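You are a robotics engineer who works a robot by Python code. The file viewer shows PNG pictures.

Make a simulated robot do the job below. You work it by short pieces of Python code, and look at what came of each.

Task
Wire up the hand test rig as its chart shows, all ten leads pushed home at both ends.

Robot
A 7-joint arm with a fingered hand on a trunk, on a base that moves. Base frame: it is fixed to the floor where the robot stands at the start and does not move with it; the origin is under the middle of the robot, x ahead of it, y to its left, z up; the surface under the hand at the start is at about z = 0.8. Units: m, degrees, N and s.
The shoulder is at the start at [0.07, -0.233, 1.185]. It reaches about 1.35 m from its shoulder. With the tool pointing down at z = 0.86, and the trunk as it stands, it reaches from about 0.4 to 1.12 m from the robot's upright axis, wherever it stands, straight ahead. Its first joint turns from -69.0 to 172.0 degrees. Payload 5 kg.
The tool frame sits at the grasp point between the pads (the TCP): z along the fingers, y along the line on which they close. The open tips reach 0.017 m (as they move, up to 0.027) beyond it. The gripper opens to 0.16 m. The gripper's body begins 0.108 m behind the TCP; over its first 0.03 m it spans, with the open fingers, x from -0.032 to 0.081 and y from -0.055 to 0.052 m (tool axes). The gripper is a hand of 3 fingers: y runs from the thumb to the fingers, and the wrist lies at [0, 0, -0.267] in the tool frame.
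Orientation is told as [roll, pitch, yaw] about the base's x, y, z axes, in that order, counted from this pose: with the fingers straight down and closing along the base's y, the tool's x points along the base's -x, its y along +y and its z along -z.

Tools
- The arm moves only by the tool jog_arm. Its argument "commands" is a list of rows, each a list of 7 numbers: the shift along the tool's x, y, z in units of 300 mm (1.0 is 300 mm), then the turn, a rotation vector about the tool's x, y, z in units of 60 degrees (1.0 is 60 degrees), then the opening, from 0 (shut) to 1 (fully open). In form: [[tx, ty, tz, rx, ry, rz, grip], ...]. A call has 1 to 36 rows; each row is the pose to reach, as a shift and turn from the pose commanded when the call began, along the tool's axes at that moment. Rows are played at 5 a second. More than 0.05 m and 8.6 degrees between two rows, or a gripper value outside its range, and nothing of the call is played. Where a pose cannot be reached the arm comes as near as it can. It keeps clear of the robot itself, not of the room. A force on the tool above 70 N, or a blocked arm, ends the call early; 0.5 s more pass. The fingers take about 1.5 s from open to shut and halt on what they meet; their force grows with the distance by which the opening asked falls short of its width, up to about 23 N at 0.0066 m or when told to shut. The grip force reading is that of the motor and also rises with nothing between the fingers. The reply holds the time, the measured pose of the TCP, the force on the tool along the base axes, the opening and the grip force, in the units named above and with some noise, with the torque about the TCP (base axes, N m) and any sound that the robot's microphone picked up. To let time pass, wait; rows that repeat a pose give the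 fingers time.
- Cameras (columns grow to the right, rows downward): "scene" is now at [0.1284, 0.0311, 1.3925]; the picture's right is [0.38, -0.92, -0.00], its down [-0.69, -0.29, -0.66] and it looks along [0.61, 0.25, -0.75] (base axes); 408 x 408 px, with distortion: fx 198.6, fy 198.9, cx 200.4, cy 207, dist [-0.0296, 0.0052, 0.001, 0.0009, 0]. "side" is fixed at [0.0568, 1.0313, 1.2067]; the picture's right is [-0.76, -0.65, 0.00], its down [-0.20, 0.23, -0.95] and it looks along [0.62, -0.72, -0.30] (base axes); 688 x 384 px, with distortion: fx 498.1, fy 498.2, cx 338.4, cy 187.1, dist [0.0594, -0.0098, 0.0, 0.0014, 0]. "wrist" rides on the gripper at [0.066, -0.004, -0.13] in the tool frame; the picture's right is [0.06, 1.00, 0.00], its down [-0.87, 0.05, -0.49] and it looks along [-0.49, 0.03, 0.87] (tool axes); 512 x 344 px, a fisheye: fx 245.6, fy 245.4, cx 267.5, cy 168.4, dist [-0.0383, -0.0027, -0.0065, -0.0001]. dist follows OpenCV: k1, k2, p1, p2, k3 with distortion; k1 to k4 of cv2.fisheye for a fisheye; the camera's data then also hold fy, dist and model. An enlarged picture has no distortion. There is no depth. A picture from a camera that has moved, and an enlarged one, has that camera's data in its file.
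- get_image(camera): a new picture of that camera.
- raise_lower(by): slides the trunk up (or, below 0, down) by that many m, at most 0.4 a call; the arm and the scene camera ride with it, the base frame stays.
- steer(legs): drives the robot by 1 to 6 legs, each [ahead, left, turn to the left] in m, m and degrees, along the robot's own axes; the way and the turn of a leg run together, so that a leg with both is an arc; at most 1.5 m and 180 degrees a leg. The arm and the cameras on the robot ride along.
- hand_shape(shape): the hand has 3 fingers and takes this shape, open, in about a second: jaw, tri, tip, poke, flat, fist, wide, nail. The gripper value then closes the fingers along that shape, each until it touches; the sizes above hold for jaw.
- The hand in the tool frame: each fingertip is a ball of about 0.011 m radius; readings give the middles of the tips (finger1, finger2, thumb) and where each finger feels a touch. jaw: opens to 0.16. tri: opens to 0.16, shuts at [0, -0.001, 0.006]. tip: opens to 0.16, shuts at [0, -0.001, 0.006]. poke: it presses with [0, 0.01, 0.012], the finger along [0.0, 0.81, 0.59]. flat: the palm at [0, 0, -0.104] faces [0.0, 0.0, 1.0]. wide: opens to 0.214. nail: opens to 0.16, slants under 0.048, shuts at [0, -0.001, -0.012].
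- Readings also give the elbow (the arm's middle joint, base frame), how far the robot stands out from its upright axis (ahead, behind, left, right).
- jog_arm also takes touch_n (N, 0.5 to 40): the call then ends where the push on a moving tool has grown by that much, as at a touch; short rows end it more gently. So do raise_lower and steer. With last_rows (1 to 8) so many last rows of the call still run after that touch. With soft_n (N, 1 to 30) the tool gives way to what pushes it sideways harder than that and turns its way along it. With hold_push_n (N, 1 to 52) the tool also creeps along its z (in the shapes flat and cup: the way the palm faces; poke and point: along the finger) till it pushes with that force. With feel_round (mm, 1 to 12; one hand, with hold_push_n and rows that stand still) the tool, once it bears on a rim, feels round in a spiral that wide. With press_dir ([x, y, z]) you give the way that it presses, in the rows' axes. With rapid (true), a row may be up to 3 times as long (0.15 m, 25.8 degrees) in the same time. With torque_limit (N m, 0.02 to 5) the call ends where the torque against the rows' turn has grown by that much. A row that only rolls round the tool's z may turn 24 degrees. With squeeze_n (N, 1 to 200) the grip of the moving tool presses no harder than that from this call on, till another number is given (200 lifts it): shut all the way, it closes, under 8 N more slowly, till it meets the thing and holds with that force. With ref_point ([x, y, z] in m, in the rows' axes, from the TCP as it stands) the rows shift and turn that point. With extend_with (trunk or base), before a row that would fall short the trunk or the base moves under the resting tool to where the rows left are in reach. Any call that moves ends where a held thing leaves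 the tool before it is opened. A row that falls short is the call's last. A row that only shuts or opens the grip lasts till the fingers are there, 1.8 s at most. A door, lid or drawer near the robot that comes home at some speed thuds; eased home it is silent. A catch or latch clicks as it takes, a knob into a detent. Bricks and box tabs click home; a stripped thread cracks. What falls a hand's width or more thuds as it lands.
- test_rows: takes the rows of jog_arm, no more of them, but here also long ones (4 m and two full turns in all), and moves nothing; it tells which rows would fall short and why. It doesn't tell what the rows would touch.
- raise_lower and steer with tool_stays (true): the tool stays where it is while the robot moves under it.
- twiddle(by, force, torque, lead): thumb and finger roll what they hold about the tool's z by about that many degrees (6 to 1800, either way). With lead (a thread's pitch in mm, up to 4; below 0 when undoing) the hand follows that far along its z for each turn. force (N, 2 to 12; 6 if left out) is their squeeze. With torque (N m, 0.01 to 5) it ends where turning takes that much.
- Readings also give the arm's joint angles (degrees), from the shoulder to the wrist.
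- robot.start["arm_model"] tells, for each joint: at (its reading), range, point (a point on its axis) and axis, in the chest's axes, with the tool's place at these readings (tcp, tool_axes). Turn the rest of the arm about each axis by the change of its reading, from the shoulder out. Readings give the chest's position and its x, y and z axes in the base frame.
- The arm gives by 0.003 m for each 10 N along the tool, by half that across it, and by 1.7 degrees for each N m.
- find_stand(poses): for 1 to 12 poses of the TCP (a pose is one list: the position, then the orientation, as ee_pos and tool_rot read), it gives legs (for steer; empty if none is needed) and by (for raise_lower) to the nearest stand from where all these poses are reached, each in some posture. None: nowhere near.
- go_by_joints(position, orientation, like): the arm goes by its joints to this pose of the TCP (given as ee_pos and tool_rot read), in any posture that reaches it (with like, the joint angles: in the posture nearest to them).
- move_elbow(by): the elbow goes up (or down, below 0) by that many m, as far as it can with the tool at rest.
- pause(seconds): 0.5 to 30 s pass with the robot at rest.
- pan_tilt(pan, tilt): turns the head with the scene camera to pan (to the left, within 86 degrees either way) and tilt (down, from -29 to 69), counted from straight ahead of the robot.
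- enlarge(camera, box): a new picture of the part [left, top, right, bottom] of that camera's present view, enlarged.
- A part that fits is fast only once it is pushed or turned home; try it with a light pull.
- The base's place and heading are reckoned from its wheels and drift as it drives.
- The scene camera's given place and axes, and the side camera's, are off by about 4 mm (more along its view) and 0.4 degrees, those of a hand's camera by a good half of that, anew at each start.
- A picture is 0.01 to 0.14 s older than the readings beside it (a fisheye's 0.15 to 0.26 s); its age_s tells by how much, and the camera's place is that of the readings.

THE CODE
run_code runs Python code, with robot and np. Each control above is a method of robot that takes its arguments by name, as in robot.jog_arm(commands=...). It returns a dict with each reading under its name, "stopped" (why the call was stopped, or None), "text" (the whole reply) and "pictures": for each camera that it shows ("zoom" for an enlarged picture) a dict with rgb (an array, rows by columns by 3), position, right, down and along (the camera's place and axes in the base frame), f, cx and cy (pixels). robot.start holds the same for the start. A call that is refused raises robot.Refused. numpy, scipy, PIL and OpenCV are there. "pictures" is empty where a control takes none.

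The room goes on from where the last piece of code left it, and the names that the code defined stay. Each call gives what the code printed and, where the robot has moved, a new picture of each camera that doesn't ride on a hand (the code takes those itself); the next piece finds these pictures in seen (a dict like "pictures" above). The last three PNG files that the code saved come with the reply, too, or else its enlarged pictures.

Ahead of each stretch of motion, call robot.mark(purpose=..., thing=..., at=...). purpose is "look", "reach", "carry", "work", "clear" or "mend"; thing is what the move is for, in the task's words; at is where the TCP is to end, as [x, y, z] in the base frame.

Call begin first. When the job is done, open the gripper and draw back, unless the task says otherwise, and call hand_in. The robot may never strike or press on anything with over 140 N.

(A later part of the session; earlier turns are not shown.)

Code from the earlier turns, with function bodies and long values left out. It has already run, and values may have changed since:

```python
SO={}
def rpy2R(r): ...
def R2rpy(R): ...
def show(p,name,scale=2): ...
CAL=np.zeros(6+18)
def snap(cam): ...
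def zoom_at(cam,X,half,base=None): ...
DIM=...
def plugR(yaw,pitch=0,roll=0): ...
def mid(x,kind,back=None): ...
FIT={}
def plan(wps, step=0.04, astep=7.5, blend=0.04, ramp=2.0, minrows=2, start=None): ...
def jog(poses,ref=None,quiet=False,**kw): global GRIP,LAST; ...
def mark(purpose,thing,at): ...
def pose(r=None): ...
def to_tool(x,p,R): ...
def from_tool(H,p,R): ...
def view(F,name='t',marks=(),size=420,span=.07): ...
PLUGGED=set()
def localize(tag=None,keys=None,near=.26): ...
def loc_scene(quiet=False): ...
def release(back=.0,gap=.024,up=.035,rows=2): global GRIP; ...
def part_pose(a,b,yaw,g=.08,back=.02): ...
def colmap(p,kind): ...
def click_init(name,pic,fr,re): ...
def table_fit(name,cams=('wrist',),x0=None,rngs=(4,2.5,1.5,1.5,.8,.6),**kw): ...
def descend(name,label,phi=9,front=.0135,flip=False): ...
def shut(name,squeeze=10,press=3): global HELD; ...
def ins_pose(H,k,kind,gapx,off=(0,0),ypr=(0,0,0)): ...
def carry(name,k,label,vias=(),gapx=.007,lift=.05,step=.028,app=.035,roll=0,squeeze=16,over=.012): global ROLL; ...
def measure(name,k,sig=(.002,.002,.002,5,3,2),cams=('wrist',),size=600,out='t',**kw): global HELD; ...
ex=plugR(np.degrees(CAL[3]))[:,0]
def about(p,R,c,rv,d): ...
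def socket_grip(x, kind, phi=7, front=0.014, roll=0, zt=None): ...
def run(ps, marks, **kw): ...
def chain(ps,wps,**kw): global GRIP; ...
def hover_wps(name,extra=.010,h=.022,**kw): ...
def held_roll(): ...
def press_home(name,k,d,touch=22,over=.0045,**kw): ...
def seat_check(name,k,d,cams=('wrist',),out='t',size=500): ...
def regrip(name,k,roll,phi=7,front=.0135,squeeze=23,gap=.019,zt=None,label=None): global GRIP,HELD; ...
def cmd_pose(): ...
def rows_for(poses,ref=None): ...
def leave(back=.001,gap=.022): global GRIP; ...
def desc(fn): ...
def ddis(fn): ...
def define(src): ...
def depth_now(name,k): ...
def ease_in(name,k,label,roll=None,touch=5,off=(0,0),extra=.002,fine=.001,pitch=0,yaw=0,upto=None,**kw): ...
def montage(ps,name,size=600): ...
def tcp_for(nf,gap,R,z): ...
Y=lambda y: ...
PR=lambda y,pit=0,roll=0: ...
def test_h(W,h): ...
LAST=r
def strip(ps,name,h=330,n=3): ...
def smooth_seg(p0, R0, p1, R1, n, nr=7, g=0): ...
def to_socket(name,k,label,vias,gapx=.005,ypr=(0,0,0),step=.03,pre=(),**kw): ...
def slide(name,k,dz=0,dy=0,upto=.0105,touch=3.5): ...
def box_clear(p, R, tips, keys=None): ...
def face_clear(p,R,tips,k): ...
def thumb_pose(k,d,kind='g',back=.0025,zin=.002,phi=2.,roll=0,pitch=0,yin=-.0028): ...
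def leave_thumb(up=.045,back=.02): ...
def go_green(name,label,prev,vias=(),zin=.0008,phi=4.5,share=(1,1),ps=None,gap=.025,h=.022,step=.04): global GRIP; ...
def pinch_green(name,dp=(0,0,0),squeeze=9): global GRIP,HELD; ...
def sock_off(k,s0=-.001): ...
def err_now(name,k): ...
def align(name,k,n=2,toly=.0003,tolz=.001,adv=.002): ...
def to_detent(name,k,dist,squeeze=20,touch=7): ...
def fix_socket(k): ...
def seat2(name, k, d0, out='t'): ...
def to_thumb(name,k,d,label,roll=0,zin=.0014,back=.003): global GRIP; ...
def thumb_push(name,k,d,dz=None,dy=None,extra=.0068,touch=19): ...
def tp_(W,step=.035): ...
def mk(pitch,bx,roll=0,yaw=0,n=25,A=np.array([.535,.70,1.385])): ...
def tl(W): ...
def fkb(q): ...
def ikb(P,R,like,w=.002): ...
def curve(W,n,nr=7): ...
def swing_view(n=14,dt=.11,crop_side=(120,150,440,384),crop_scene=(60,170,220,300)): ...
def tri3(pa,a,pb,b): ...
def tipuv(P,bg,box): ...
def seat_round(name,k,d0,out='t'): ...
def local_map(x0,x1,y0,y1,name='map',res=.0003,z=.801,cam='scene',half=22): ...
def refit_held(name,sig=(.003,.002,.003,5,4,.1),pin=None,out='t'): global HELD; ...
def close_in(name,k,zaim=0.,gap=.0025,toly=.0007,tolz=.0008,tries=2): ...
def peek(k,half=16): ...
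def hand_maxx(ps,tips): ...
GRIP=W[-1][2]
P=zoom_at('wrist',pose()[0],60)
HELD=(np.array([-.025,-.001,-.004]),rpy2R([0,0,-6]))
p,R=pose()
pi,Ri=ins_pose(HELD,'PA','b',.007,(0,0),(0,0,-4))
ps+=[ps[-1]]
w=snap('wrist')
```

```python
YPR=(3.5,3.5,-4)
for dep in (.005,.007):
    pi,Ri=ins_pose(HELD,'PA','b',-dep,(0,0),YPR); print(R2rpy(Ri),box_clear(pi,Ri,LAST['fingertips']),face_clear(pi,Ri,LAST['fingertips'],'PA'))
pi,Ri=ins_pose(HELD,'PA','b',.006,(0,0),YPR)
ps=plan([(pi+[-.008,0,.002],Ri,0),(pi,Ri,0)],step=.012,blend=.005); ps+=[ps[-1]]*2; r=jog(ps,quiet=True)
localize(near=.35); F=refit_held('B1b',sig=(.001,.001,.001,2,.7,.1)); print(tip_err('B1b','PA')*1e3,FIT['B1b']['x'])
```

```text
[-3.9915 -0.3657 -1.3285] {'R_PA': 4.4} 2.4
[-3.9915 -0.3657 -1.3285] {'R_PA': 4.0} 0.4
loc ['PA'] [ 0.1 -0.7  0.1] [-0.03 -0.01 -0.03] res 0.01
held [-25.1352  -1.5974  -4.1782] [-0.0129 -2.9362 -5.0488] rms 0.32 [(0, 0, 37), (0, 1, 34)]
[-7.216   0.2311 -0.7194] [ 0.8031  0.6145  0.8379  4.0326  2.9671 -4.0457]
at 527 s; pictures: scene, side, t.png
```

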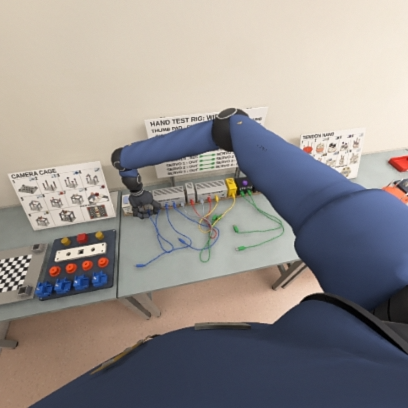

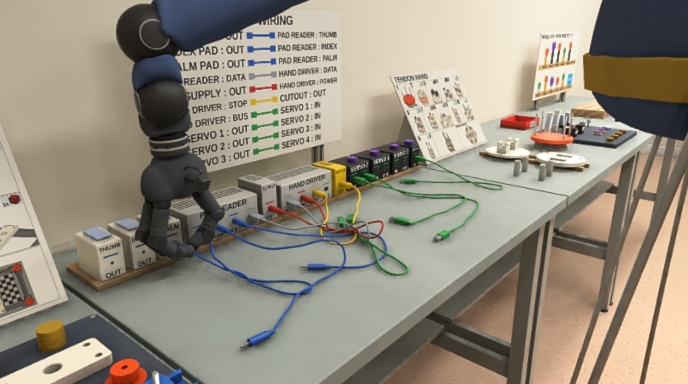

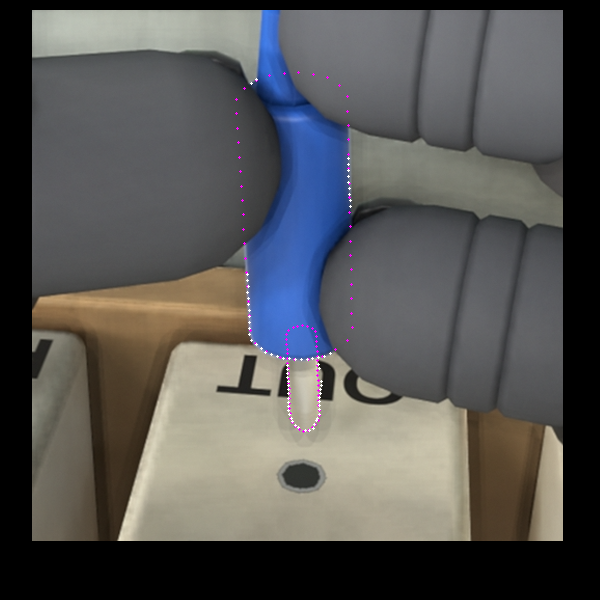

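```python
mark('work','blue lead 3, second plug',ins_pose(HELD,'PA','b',-.0134,(0,0),YPR)[0])
if close_in('B1b','PA',zaim=0,gap=.003,toly=.0008,tolz=.001,tries=1):
    d=slide('B1b','PA',upto=.0075,touch=4.5); localize(near=.3); print(tip_err('B1b','PA')*1e3)
peek('PA')
```

```text
loc ['PA'] [-1.1 -0.1 -0.9] [-0.    0.08 -0.01] res 0.02
tip [-3.7707 -0.3641 -0.2162]
  ee_pos: [0.7902, 0.6161, 0.835] | tool_rot: [-4.0, -0.5, -1.2] | ft_force: [2.8, 1.0, -1.4] | torque: [-0.02, 0.08, 0.05] | finger_gap: 0.0 | grasp_force: 15.2 | fingertips: [[0.0147, 0.0058, -0.0114], [-0.0155, 0.0122, -0.0125], [0.0002, -0.0149, -0.012]] | touch: [[0.0114, -0.0009, -0.0044], [-0.0186, 0.0052, -0.0045], [0.0026, -0.0071, -0.0057]] | joint angles: [79.9, 1.4, -109.9, 69.7, -71.3, -4.7, 71.2] | joints allow a turn about the tool's z of: [110.0, -260.0] | stopped in row 7: the force on the tool changed by as much as was asked; the commanded pose now lies on the row's line, as far along as the tool got
depth by pose 7.6
no sockets seen
[ 7.5041 -0.1752  0.5346]
at 530 s; pictures: scene, side, w.png
```

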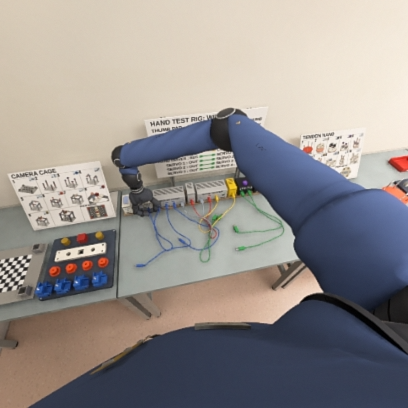

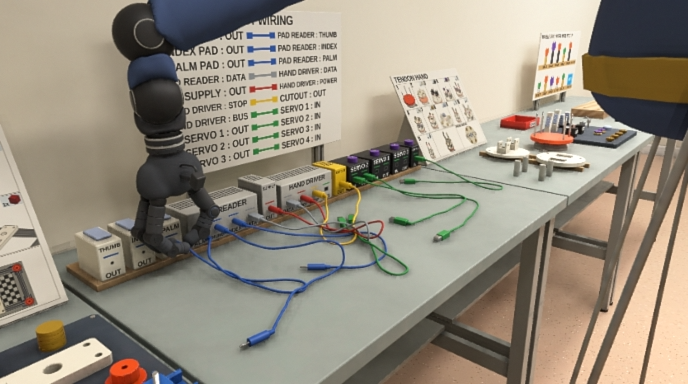

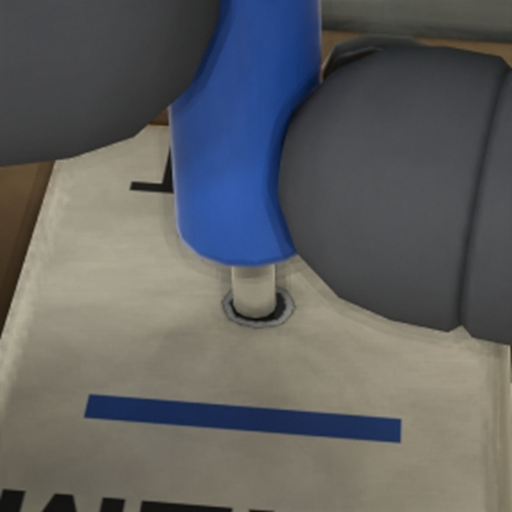

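```python
def to_thumb_round(name,k,d,roll=-4):
    global GRIP
    p,R=pose(); g=.012/.16; R1=plugR(np.degrees(CAL[3]),0,roll)@rpy2R([0,0,0])
    rear=SO[k]+ex*(d-.0134-.0307)+[0,0,-.0007]; pg=rear-R1@[-.0105,-.0074,-.0012]
    print(p,pg,box_clear(pg,R1,nail_tips(.012)),box_clear(pg+ex*.011,R1,nail_tips(.012))); assert -.022<pg[0]-p[0]<-.005
    jog([(p,R,g*.6),(p-ex*.001,R,g),(np.r_[(p[0]+pg[0])/2,p[1:]],R,g),(np.r_[pg[0],p[1:]],R1,g),(pg,R1,g),(pg,R1,g)]); GRIP=g
    return seat_round(name,k,d)
d=to_thumb_round('B1b','PA',.0062)
```

```text
[0.7928 0.616  0.8347] [0.7752 0.6223 0.8369] {'R_PA': 10.9} {'R_PA': 8.7}
  ee_pos: [0.7738, 0.6204, 0.8398] | tool_rot: [-3.9, 0.0, -0.3] | ft_force: [-0.1, -0.1, -0.3] | torque: [0.02, 0.02, 0.01] | finger_gap: 0.0123 | grasp_force: 0.1 | fingertips: [[0.0146, 0.0169, -0.0122], [-0.0141, 0.0155, -0.0106], [-0.0002, -0.0179, -0.0135]] | joint angles: [79.8, 1.7, -109.4, 72.0, -71.9, -5.3, 72.2] | joints allow a turn about the tool's z of: [100.0, -260.0]
no sockets seen
depth 5.3 off [-8.0842 -1.1114 -0.3581] in tool [-41.0435  -6.6618  -0.9508] rear [-10.3795  -8.1469  -0.9224] ypr [ 2.6845 -0.1506  0.0001] rms 0.55 [(0, 0, 82)]
at 532 s; pictures: scene, side, t.png
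```

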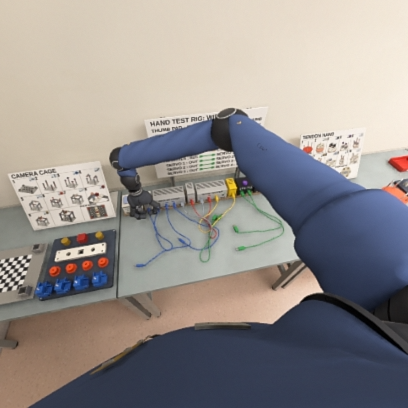

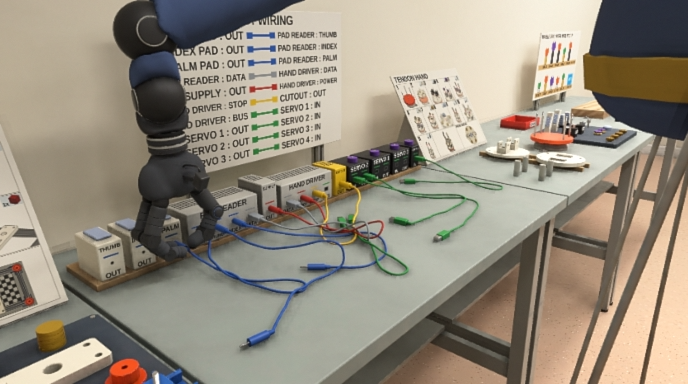

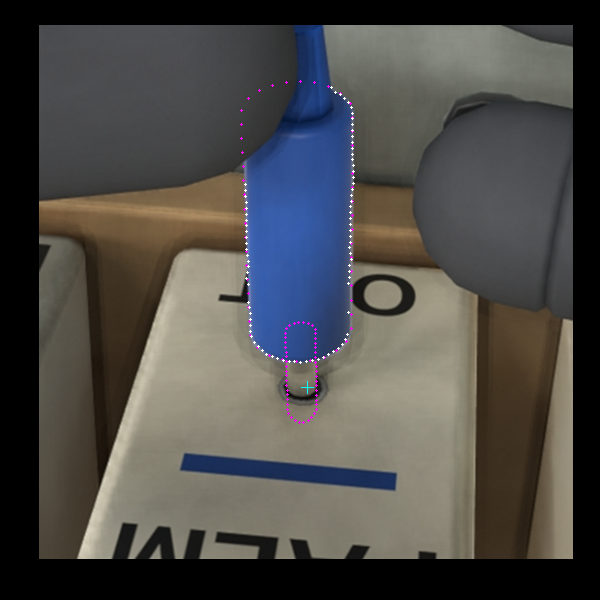

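```python
def thumb_push_round(name,k,d,dy=0,dz=0,extra=.008):
    p,R=pose(); x=FIT[name]['x']; rear=x[:3]-plugR(*x[3:])[:,0]*DIM['b']['L']; h=R.T@(rear-p)
    tot=-h[0]-.0062+.0134-d+extra; n=int(np.ceil(tot/.0022)); print('tot',tot)
    ps=[(p+ex*tot*(i+1)/n+[0,dy,dz],R,GRIP) for i in range(n)]; ps.append(ps[-1])
    r=jog(ps,touch_n=20); ok='snap' in r['text']; print(ok)
    if ok: PLUGGED.add(k)
    return seat_round(name,k,.0134 if ok else .009)
d=thumb_push_round('B1b','PA',d,dy=-.0004,dz=-.0007)
```

```text
tot 0.02026886497810681
  ee_pos: [0.7843, 0.6219, 0.837] | tool_rot: [-3.9, 0.1, 0.1] | ft_force: [-2.6, -0.1, -1.8] | torque: [-0.02, 0.0, -0.01] | finger_gap: 0.0114 | grasp_force: 0.1 | fingertips: [[0.0146, 0.0169, -0.0122], [-0.0141, 0.0155, -0.0106], [-0.0002, -0.0179, -0.0135]] | touch: [-, -, [-0.0069, -0.0096, 0.0001]] | joint angles: [79.6, 1.3, -109.4, 70.1, -71.8, -4.8, 70.4] | joints allow a turn about the tool's z of: [110.0, -260.0] | stopped in row 10: the force on the tool changed by as much as was asked; the commanded pose now lies on the row's line, as far along as the tool got
False
no sockets seen
depth 10.7 off [-2.6605 -0.7586 -0.1662] in tool [-36.9674  -7.0813  -2.2255] rear [-6.2853 -7.2295 -1.1893] ypr [0.6229 1.7361 0.0019] rms 0.46 [(0, 0, 73)]
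at 535 s; pictures: scene, side, t.png
```

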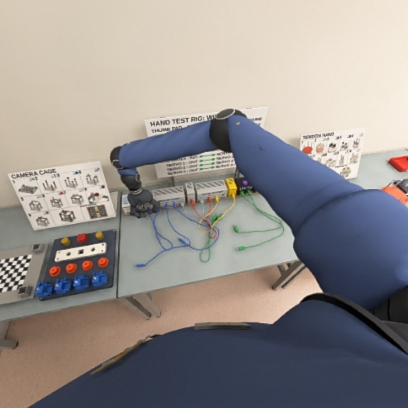

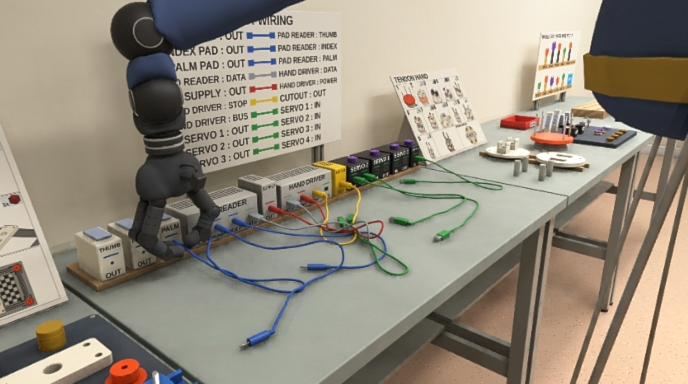

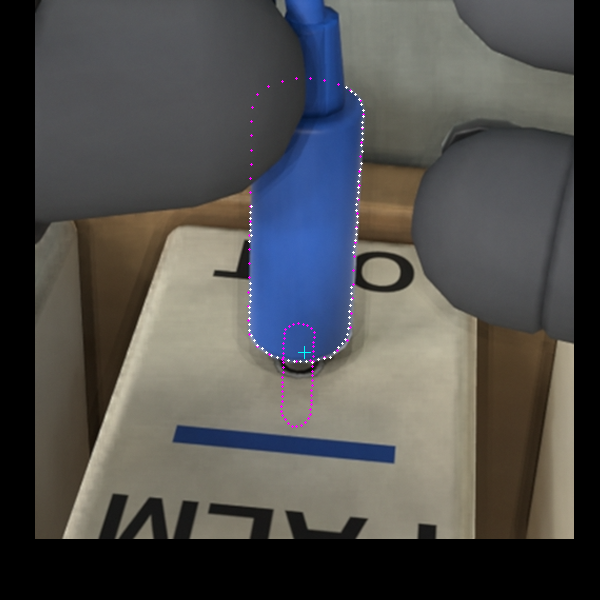

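```python
p,R=pose(); tot=.0135; n=7
ps=[(p+ex*tot*(i+1)/n+[0,.0003,.0005],R,GRIP) for i in range(n)]; ps.append(ps[-1])
r=jog(ps,touch_n=27); ok='snap' in r['text']; print(ok)
d=seat_round('B1b','PA',.0134 if ok else .0105)
```

```text
ee_pos: [0.7885, 0.6244, 0.8367] | tool_rot: [-3.9, 0.4, -0.1] | ft_force: [-26.6, -3.6, 2.3] | torque: [0.01, -0.07, -0.31] | finger_gap: 0.012 | grasp_force: 0.0 | fingertips: [[0.0146, 0.0169, -0.0122], [-0.0141, 0.0155, -0.0106], [0.0001, -0.0191, -0.013]] | touch: [-, -, [-0.0069, -0.011, -0.0022]] | joint angles: [79.4, 0.6, -109.4, 68.1, -71.9, -4.0, 69.3] | joints allow a turn about the tool's z of: [110.0, -260.0] | heard: snap
True
no sockets seen
depth 15.0 off [ 1.5927 -1.1506 -0.2185] in tool [-36.6142  -8.2846  -2.1115] rear [-5.9273 -8.4097 -1.2231] ypr [0.3328 1.2185 0.0034] rms 0.46 [(0, 0, 75)]
at 537 s; pictures: scene, side, t.png
```

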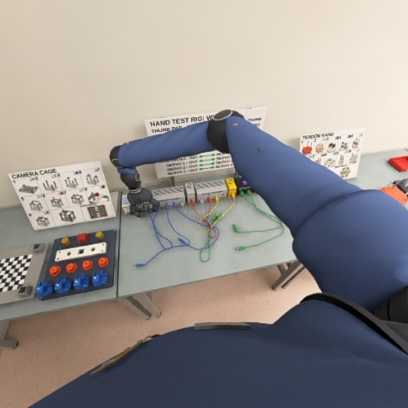

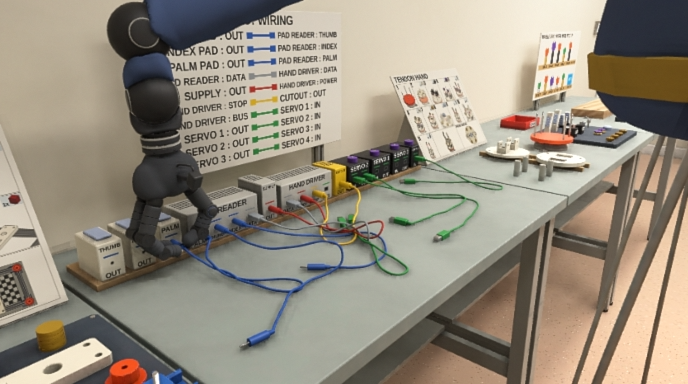

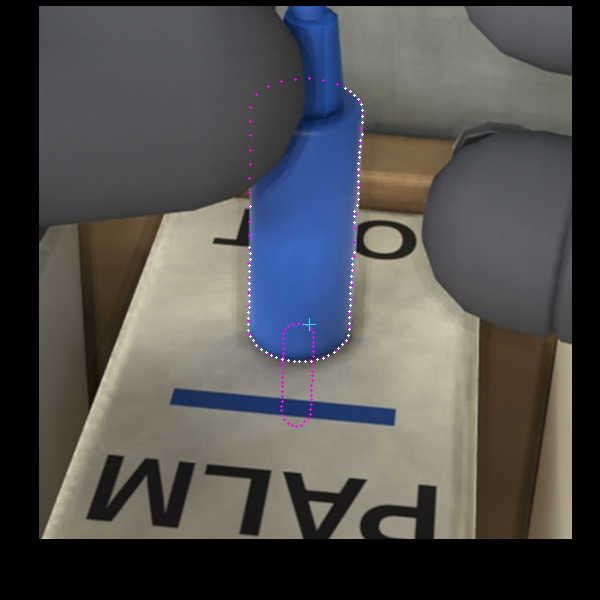

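```python
PLUGGED.add('PA'); print(len(PLUGGED),PLUGGED)
loc_scene()
local_map(.44,.80,.40,.78,name='map',res=.0004)
local_map(.46,.80,.16,.46,name='map2',res=.0003,half=18)
```

```text
13 {'R_DATA', 'R_IX', 'S2I', 'SUP', 'D_POW', 'CUT', 'S4I', 'D_DATA', 'S2O', 'PA', 'R_TH', 'D_STOP', 'R_PA'}
scene loc 1 [-0.  -0.1  0. ] [-0.02 -0.   -0.01] res 0.0
at 537 s; pictures: map.png, map2.png
```

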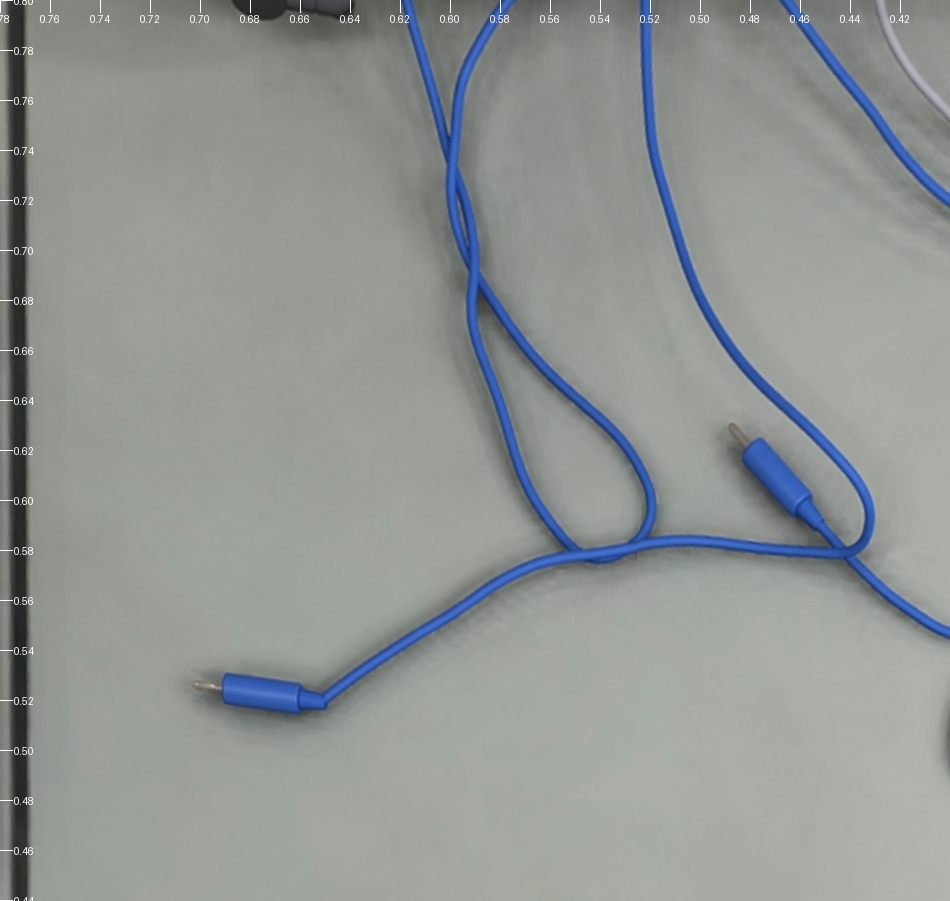

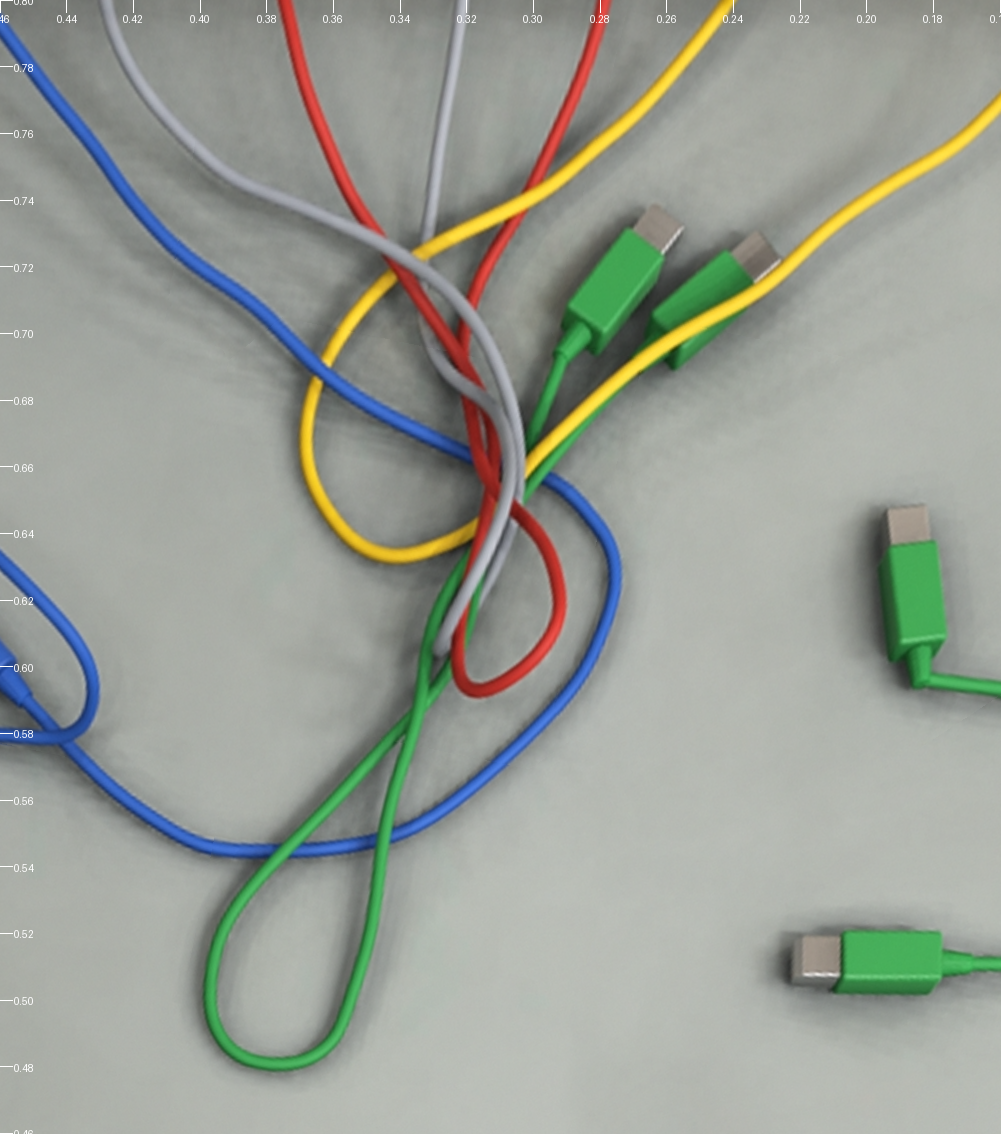

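```python
F=table_fit('B3b',cams=('scene','side'),x0=np.array([.5245,.689,.8053,85,0,0])); view(F,'t2',size=450)
assert len(F['n'])>0
ps,p1,R1=leave_thumb(up=.035,back=.03); n0=len(ps)
ps[0]=(pose()[0]-ex*.004,)+ps[0][1:]; ps[1]=(pose()[0]-ex*.009+[0,-.001,.002],)+ps[1][1:]; ps[2]=(pose()[0]-ex*.014+[0,-.001,.013],)+ps[2][1:]
W,pg=hover_wps('B3b'); print(pg,R2rpy(W[0][1]))
ps=chain(ps,[(p1,R1,W[0][2]),(W[0][0]+[.03,-.005,.02],Y(R2rpy(W[0][1])[2]-10),W[0][2])]+W,blend=.025,astep=8.3); ps+=[ps[-1]]
t=robot.test_rows(commands=rows_for(ps))['text'].split('fingertips')[0]; print(len(ps),t); assert 'every' in t
r=run(ps,{0:('clear','blue lead 3, second plug',p1),n0:('reach','blue lead 2, second plug',pg)}); GRIP=W[-1][2]
localize(near=.35); F=table_fit('B3b',cams=('wrist',),x0=FIT['B3b']['x']); print(to_tool(F['x'],*pose())[0]*1e3)
w=snap('wrist'); show(w,'w',2)
```

```text
B3b x [0.5232 0.6891 0.805 ] ypr [81.9  0.  -0. ] sd [0.11 0.09 0.1  0.32 0.1  0.2 ] n [(0, 0, 108), (1, 0, 64)] rms 0.20 dims [30.7 11.9 11.9] pl 13.4
[0.5202 0.6632 0.7994] [ 0.      0.     90.8754]
19 every row is in reach

at [0.5219, 0.6627, 0.8216] [-0.4, 0.2, 90.9] [0.7, -0.4, -0.6] [84.3, -2.1, -121.9, 103.0, -60.4, -13.0, 12.9] [[0.0154, 0.02, -0.0121], [-0.0149, 0.0188, -0.0111], [0.0, -0.0197, -0.0132]]
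loc ['TH'] [0.2 0.9 3.8] [ 0.11 -0.24  0.08] res 0.07
B3b x [0.5263 0.6901 0.805 ] ypr [82. -0.  0.] sd [0.04 0.12 0.18 0.13 0.1  0.2 ] n [(0, 0, 106)] rms 0.20 dims [30.7 11.9 11.9] pl 13.4
[-27.1036  -4.0425  20.8517]
at 541 s; pictures: scene, side, t2.png, w.png
```

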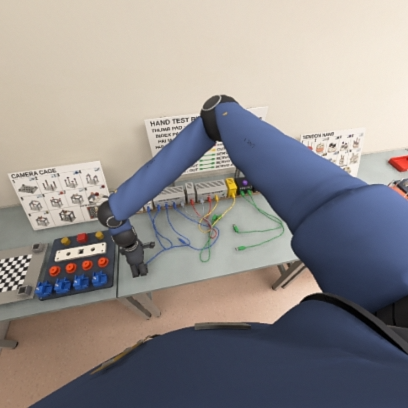

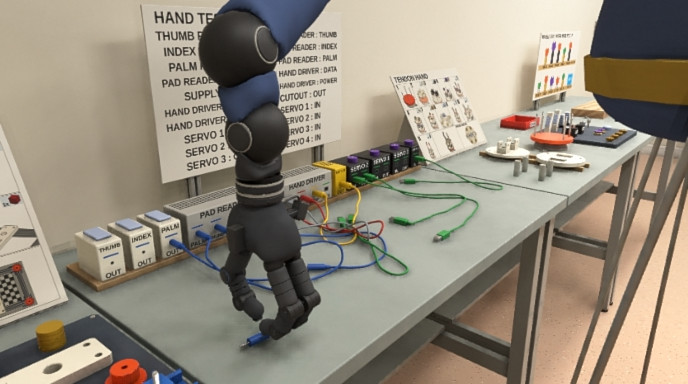

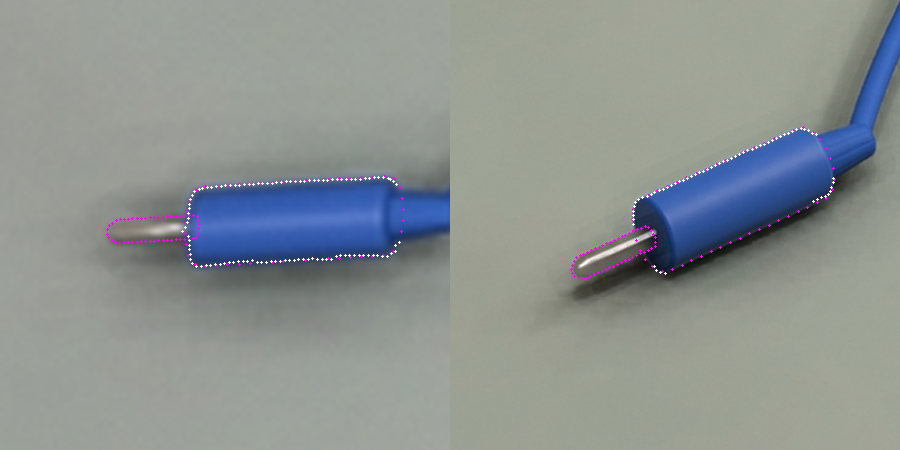

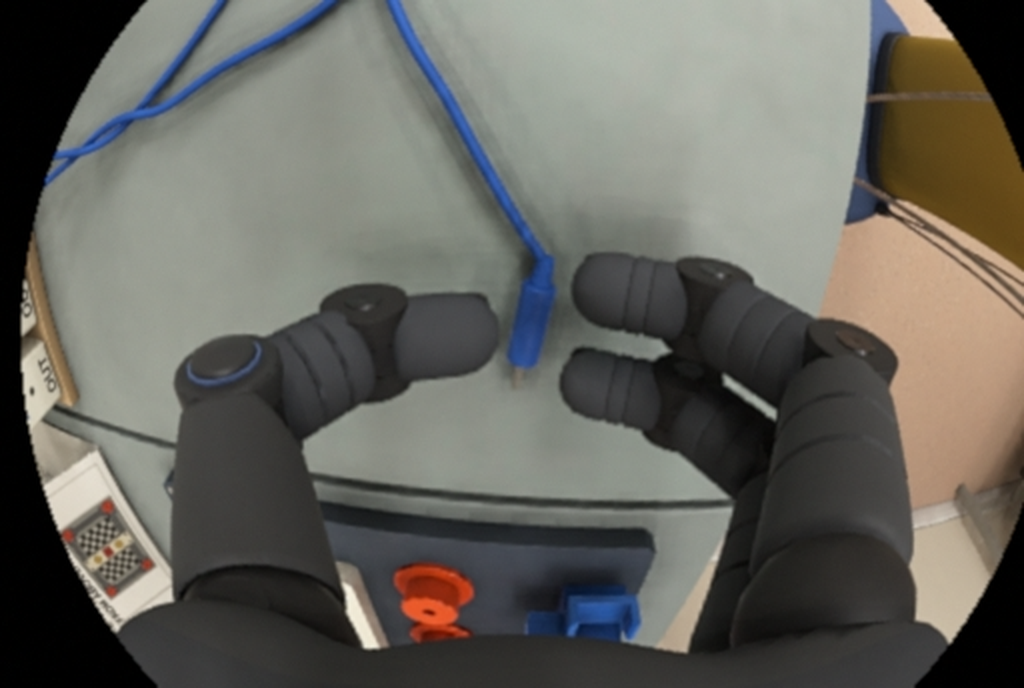

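```python
localize(near=.12); F=table_fit('B3b',cams=('wrist',),x0=FIT['B3b']['x']); print(to_tool(F['x'],*pose())[0]*1e3); assert len(F['n'])>0
x0=descend('B3b','blue lead 2, second plug')
localize(near=.12); F=table_fit('B3b',cams=('wrist',),x0=FIT['B3b']['x']); h=to_tool(F['x'],*pose())[0]; print(h*1e3)
if len(F['n'])>0 and -.008<h[1]<0 and h[2]<-.003:
    F=shut2('B3b',want=.0275,squeeze=12)
else: view(F,'t',size=600)
```

```text
no sockets seen
B3b x [0.5256 0.6863 0.8049] ypr [81.5  0.  -0. ] sd [0.05 0.14 0.19 0.17 0.1  0.2 ] n [(0, 0, 90)] rms 0.75 dims [30.7 11.9 11.9] pl 13.4
[-24.4341  -4.1493  16.926 ]
down [-0.4 -0.1 -0.9] [-0.1, 0.3, 0.6] None True
no sockets seen
B3b x [0.5257 0.6887 0.8055] ypr [82.1 -0.  -0. ] sd [0.04 0.12 0.15 0.13 0.1  0.2 ] n [(0, 0, 104)] rms 0.50 dims [30.7 11.9 11.9] pl 13.4
[-28.4159  -4.0377  -7.0193]
{'ee_pos': [0.5229, 0.6606, 0.7969], 'ft_force': [-0.6, 0.2, 2.7], 'finger_gap': 0.0049, 'grasp_force': 12.4, 'fingertips': [[0.015, 0.0108, -0.0133], [-0.0149, 0.0109, -0.0124], [-0.0003, -0.0144, -0.0148]], 'touch': [[0.0088, 0.0051, -0.0105], [-0.0138, 0.0054, -0.0073], [-0.0028, -0.0054, -0.0114]], 'stopped': None}
no sockets seen
B3b x [0.5301 0.6904 0.805 ] ypr [77.6 -0.8 -0. ] sd [0.03 0.41 0.47 0.27 0.61 0.1 ] n [(0, 0, 37), (0, 1, 34)] rms 0.20 dims [30.7 11.9 11.9] pl 13.4
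in tool [-28.0435  -8.0971  -7.7639] yaw 13.3
at 545 s; pictures: scene, side, t.png
```

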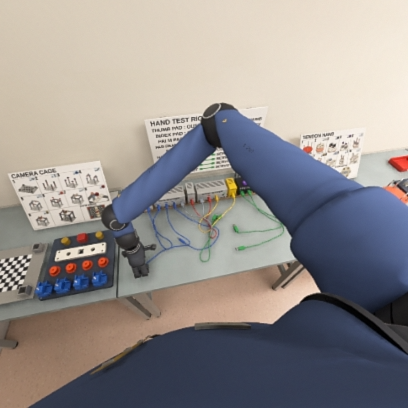

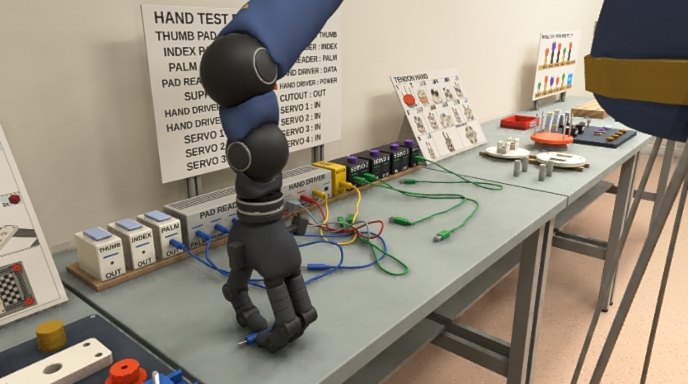

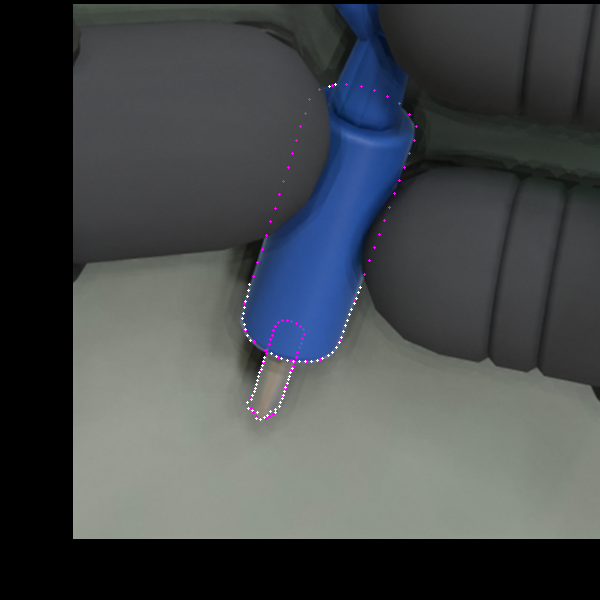

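```python
p,R=pose(); pi,Ri=ins_pose(HELD,'TH','b',.006,(0,0),(0,0,0)); mark('carry','blue lead 2, second plug',pi)
r=jog([(p+[0,0,z],R,0) for z in (.003,.008,.016,.03)],squeeze_n=14)
F=refit_held('B3b',sig=(.003,.003,.003,6,4,.1))
for dep in (.007,.0134):
    pi,Ri=ins_pose(HELD,'TH','b',-dep,(0,0),(0,0,0)); print(R2rpy(Ri),box_clear(pi,Ri,LAST['fingertips']),face_clear(pi,Ri,LAST['fingertips'],'TH'))
```

```text
ee_pos: [0.5215, 0.6601, 0.8289] | tool_rot: [0.0, -0.1, 90.7] | ft_force: [-0.5, -0.1, 0.8] | torque: [-0.01, -0.01, -0.03] | finger_gap: 0.0001 | grasp_force: 12.1 | fingertips: [[0.0153, 0.0049, -0.0135], [-0.0148, 0.0112, -0.0119], [0.0002, -0.0132, -0.0136]] | touch: [-, [-0.0127, 0.0034, -0.008], [-0.006, -0.0044, -0.0056]] | joint angles: [84.4, -1.4, -121.0, 103.5, -61.0, -12.5, 12.8] | joints allow a turn about the tool's z of: [160.0, -200.0]
held [-29.1259 -11.4257  -9.19  ] [ 0.1404 -7.1966 20.8701] rms 0.49 [(0, 0, 51), (0, 1, 25)]
[ 2.7076  6.6717 21.3095] {} -2.9
[ 2.7076  6.6717 21.3095] {} -9.3
at 546 s; pictures: scene, side, t.png
```

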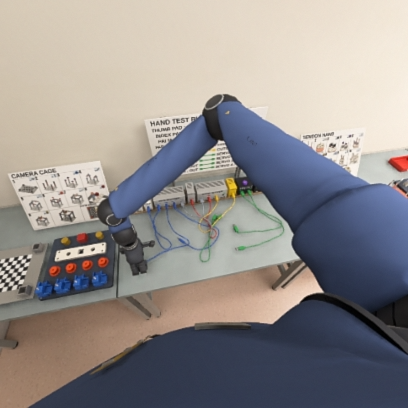

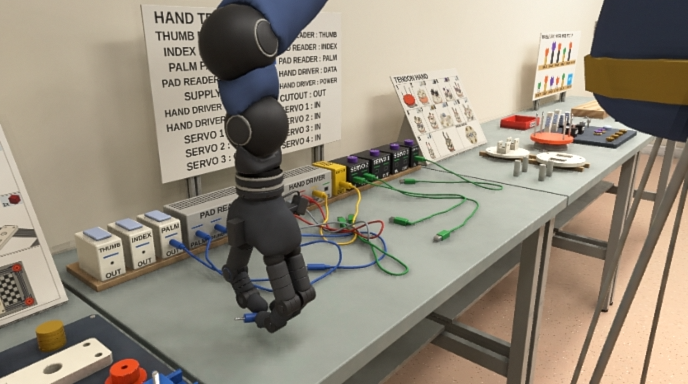

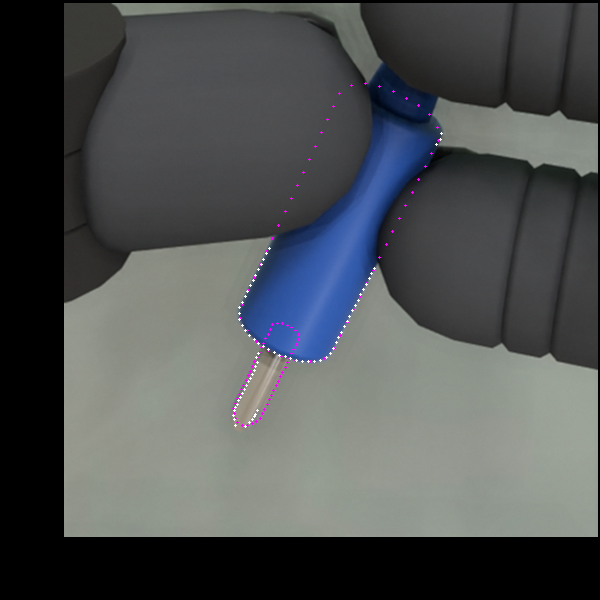

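```python
p,R=pose(); mark('mend','blue lead 2, second plug',np.r_[p[:2],.799])
g=.019/.16
r=jog([(np.r_[p[:2],z],R,0) for z in (.815,.806,.802,.7995)],quiet=True)
r=jog([(pose()[0],R,g*.5),(pose()[0],R,g),(pose()[0],R,g)]); GRIP=g
localize(near=.12); x=from_tool(HELD,*pose()); x[2]=.8053; x[4]=x[5]=0; x[3]+=4
color_init('B3b','wrist',near=mid(x,'b'),r=.03)
F=table_fit('B3b',cams=('wrist',)); print(to_tool(F['x'],*pose())[0]*1e3,R2rpy(to_tool(F['x'],*pose())[1])); view(F,'t',size=600)
```

```text
ee_pos: [0.5226, 0.6623, 0.801] | tool_rot: [0.2, 0.1, 90.8] | ft_force: [2.3, -0.3, 5.9] | mean force: [1.91, 0.27, 5.12] | torque: [-0.13, 0.13, 0.04] | finger_gap: 0.0219 | grasp_force: 0.0 | fingertips: [[0.0151, 0.022, -0.0134], [-0.0156, 0.0203, -0.0123], [-0.0005, -0.0219, -0.0133]] | joint angles: [82.2, -1.8, -122.2, 100.9, -59.9, -13.4, 10.8] | joints allow a turn about the tool's z of: [170.0, -190.0]
no sockets seen
B3b x [0.5294 0.6763 0.8057] ypr [38.9 -0.   0. ] sd [0.07 0.14 0.19 0.26 0.1  0.2 ] n [(0, 0, 71)] rms 0.91 dims [30.7 11.9 11.9] pl 13.4
[-15.7558  -8.4224  -6.7705] [ 0.0921 -0.2734 51.965 ]
at 549 s; pictures: scene, side, t.png
```

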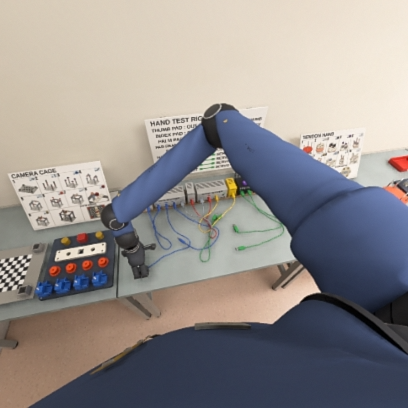

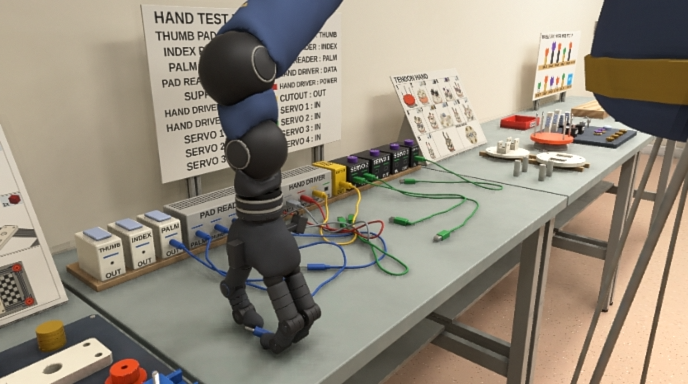

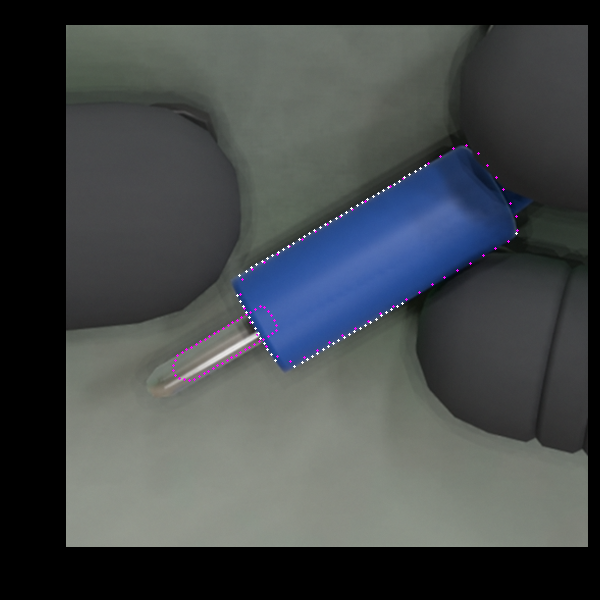

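```python
p,R=pose()
ps=[(p+[0,0,.005],R,GRIP),(p+[0,0,.015],R,GRIP)]
ps=chain(ps,[(p+[-.008,0,.024],Y(55),GRIP)],astep=8.3); ps+=[ps[-1]]
r=jog(ps)
localize(near=.12); color_init('B3b','wrist',near=np.array([.517,.667,.805]),r=.035)
F=table_fit('B3b',cams=('wrist',)); print(to_tool(F['x'],*pose())[0]*1e3,R2rpy(to_tool(F['x'],*pose())[1])); view(F,'t',size=500)
w=snap('wrist'); show(w,'w',2)
```

```text
ee_pos: [0.5147, 0.6626, 0.8248] | tool_rot: [-0.1, -0.2, 54.5] | ft_force: [0.9, 0.3, -0.5] | torque: [-0.01, 0.02, -0.01] | finger_gap: 0.0201 | grasp_force: 0.0 | fingertips: [[0.0151, 0.0193, -0.0112], [-0.0156, 0.0203, -0.0123], [-0.0005, -0.0219, -0.0133]] | joint angles: [80.4, 0.3, -116.8, 103.4, -65.8, -15.9, 47.8] | joints allow a turn about the tool's z of: [130.0, -230.0]
loc ['IX'] [0.  0.5 0.3] [ 0.03 -0.04  0.06] res 0.03
B3b x [0.53   0.6718 0.8056] ypr [26.3 -0.  -0. ] sd [0.07 0.09 0.18 0.15 0.1  0.2 ] n [(0, 0, 99)] rms 0.49 dims [30.7 11.9 11.9] pl 13.4
[-17.0491  -7.2415  19.1228] [ 0.1148  0.1572 28.3829]
at 551 s; pictures: scene, side, t.png, w.png
```

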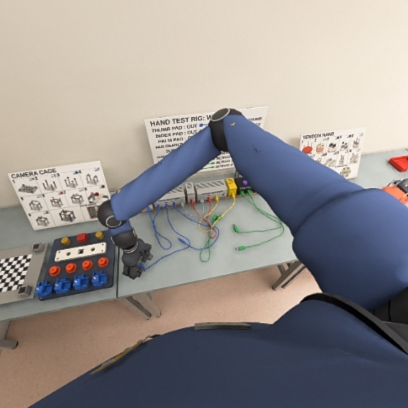

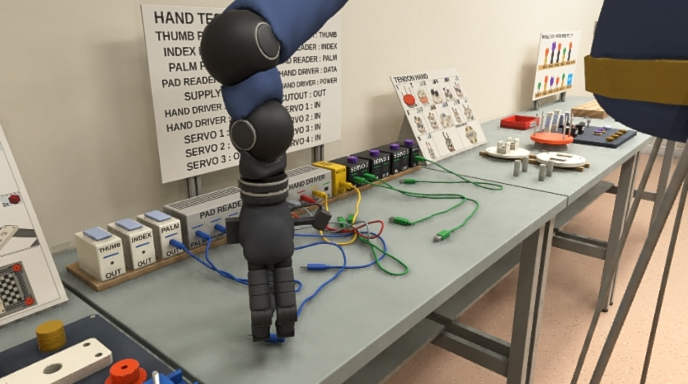

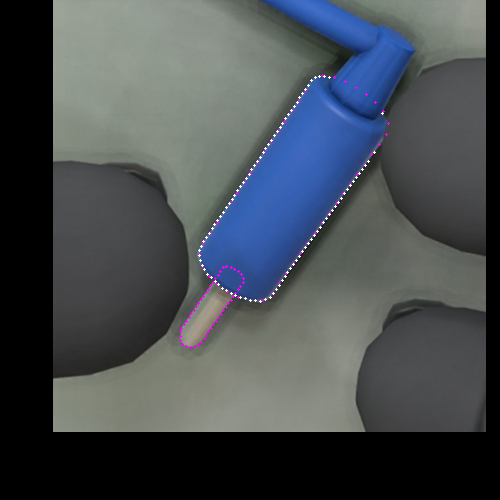

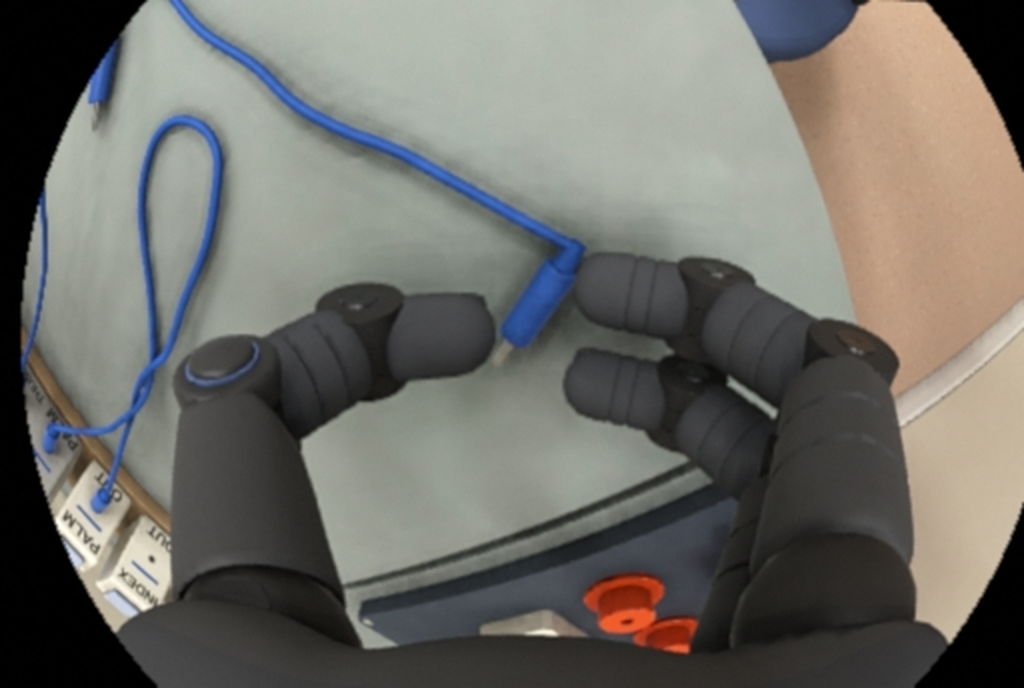

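```python
W,pg=hover_wps('B3b',phi=6.5,front=.0125); mark('mend','blue lead 2, second plug',pg)
jog(plan([(W[-1][0],W[-1][1],GRIP)],astep=8.3),quiet=True)
x0=descend('B3b','blue lead 2, second plug',phi=6.5,front=.0125)
localize(near=.05); F=table_fit('B3b',cams=('wrist',),x0=FIT['B3b']['x']); h,Rh=to_tool(F['x'],*pose()); print(h*1e3,R2rpy(Rh))
P=zoom_at('wrist',pose()[0],60); show(P,'w',1.2)
```

```text
down [ 0.4 -0.9 -0.6] [0.2, 0.7, 1.4] [[0.0146, 0.02, -0.0013], None, None] True
no sockets seen
B3b x [0.529  0.6717 0.8056] ypr [26.2 -0.   0. ] sd [0.1  0.07 0.15 0.12 0.1  0.2 ] n [(0, 0, 96)] rms 0.22 dims [30.7 11.9 11.9] pl 13.4
[-24.9111  -1.0062  -6.6827] [0.0539 0.0382 6.3914]
at 555 s; pictures: scene, side, w.png
```

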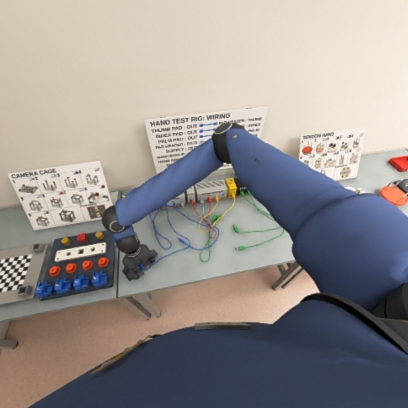

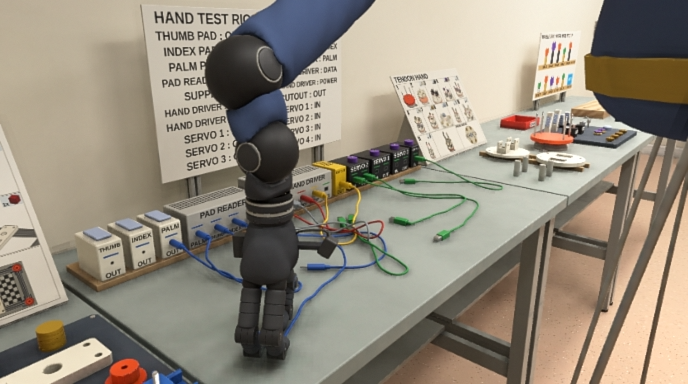

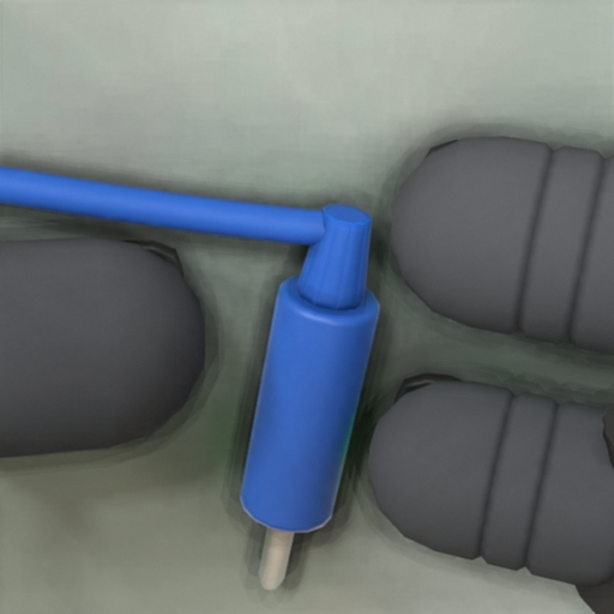

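```python
F=shut2('B3b',want=.0265,squeeze=12)
p,R=pose(); mark('carry','blue lead 2, second plug',ins_pose(HELD,'TH','b',.006,(0,0),(0,0,0))[0])
r=jog([(p+[0,0,z],R,0) for z in (.002,.005,.012,.025)],squeeze_n=13)
F=refit_held('B3b',sig=(.003,.003,.003,6,4,.1))
for dep in (.007,.0134):
    pi,Ri=ins_pose(HELD,'TH','b',-dep,(0,0),(0,0,0)); print(R2rpy(Ri),box_clear(pi,Ri,LAST['fingertips']),face_clear(pi,Ri,LAST['fingertips'],'TH'))
```

```text
{'ee_pos': [0.5052, 0.658, 0.7985], 'ft_force': [-0.9, 0.6, 3.2], 'finger_gap': 0.0044, 'grasp_force': 12.1, 'fingertips': [[0.0151, 0.0107, -0.012], [-0.0151, 0.0112, -0.0127], [-0.0003, -0.0144, -0.0136]], 'touch': [[0.0122, 0.0047, -0.009], [-0.0145, 0.0048, -0.0083], [-0.0012, -0.0066, -0.0101]], 'stopped': None}
no sockets seen
B3b x [0.5317 0.6671 0.8053] ypr [24.9 -1.   0. ] sd [0.33 0.2  0.46 0.15 0.54 0.1 ] n [(0, 0, 42), (0, 1, 34)] rms 0.22 dims [30.7 11.9 11.9] pl 13.4
in tool [-26.0241  -5.9118  -7.6711] yaw 7.6
  ee_pos: [0.5056, 0.658, 0.8234] | tool_rot: [0.2, -0.1, 32.5] | ft_force: [0.1, 0.2, 0.2] | torque: [0.0, -0.01, -0.02] | finger_gap: 0.0025 | grasp_force: 9.0 | fingertips: [[0.0147, 0.0099, -0.0115], [-0.0147, 0.011, -0.011], [-0.0003, -0.0144, -0.0136]] | touch: [[0.0103, 0.0029, -0.0046], [-0.0138, 0.0031, -0.0088], [-0.0025, -0.0064, -0.0081]] | joint angles: [77.7, 1.6, -114.2, 104.0, -69.0, -18.0, 69.4] | joints allow a turn about the tool's z of: [100.0, -250.0]
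held [-28.3151  -6.5884  -5.9818] [ 0.1141 -4.9859  9.2644] rms 0.30 [(0, 0, 48), (0, 1, 32)]
[0.9176 4.9022 9.5814] {} 7.4
[0.9176 4.9022 9.5814] {} 1.2
at 558 s; pictures: scene, side, t.png
```

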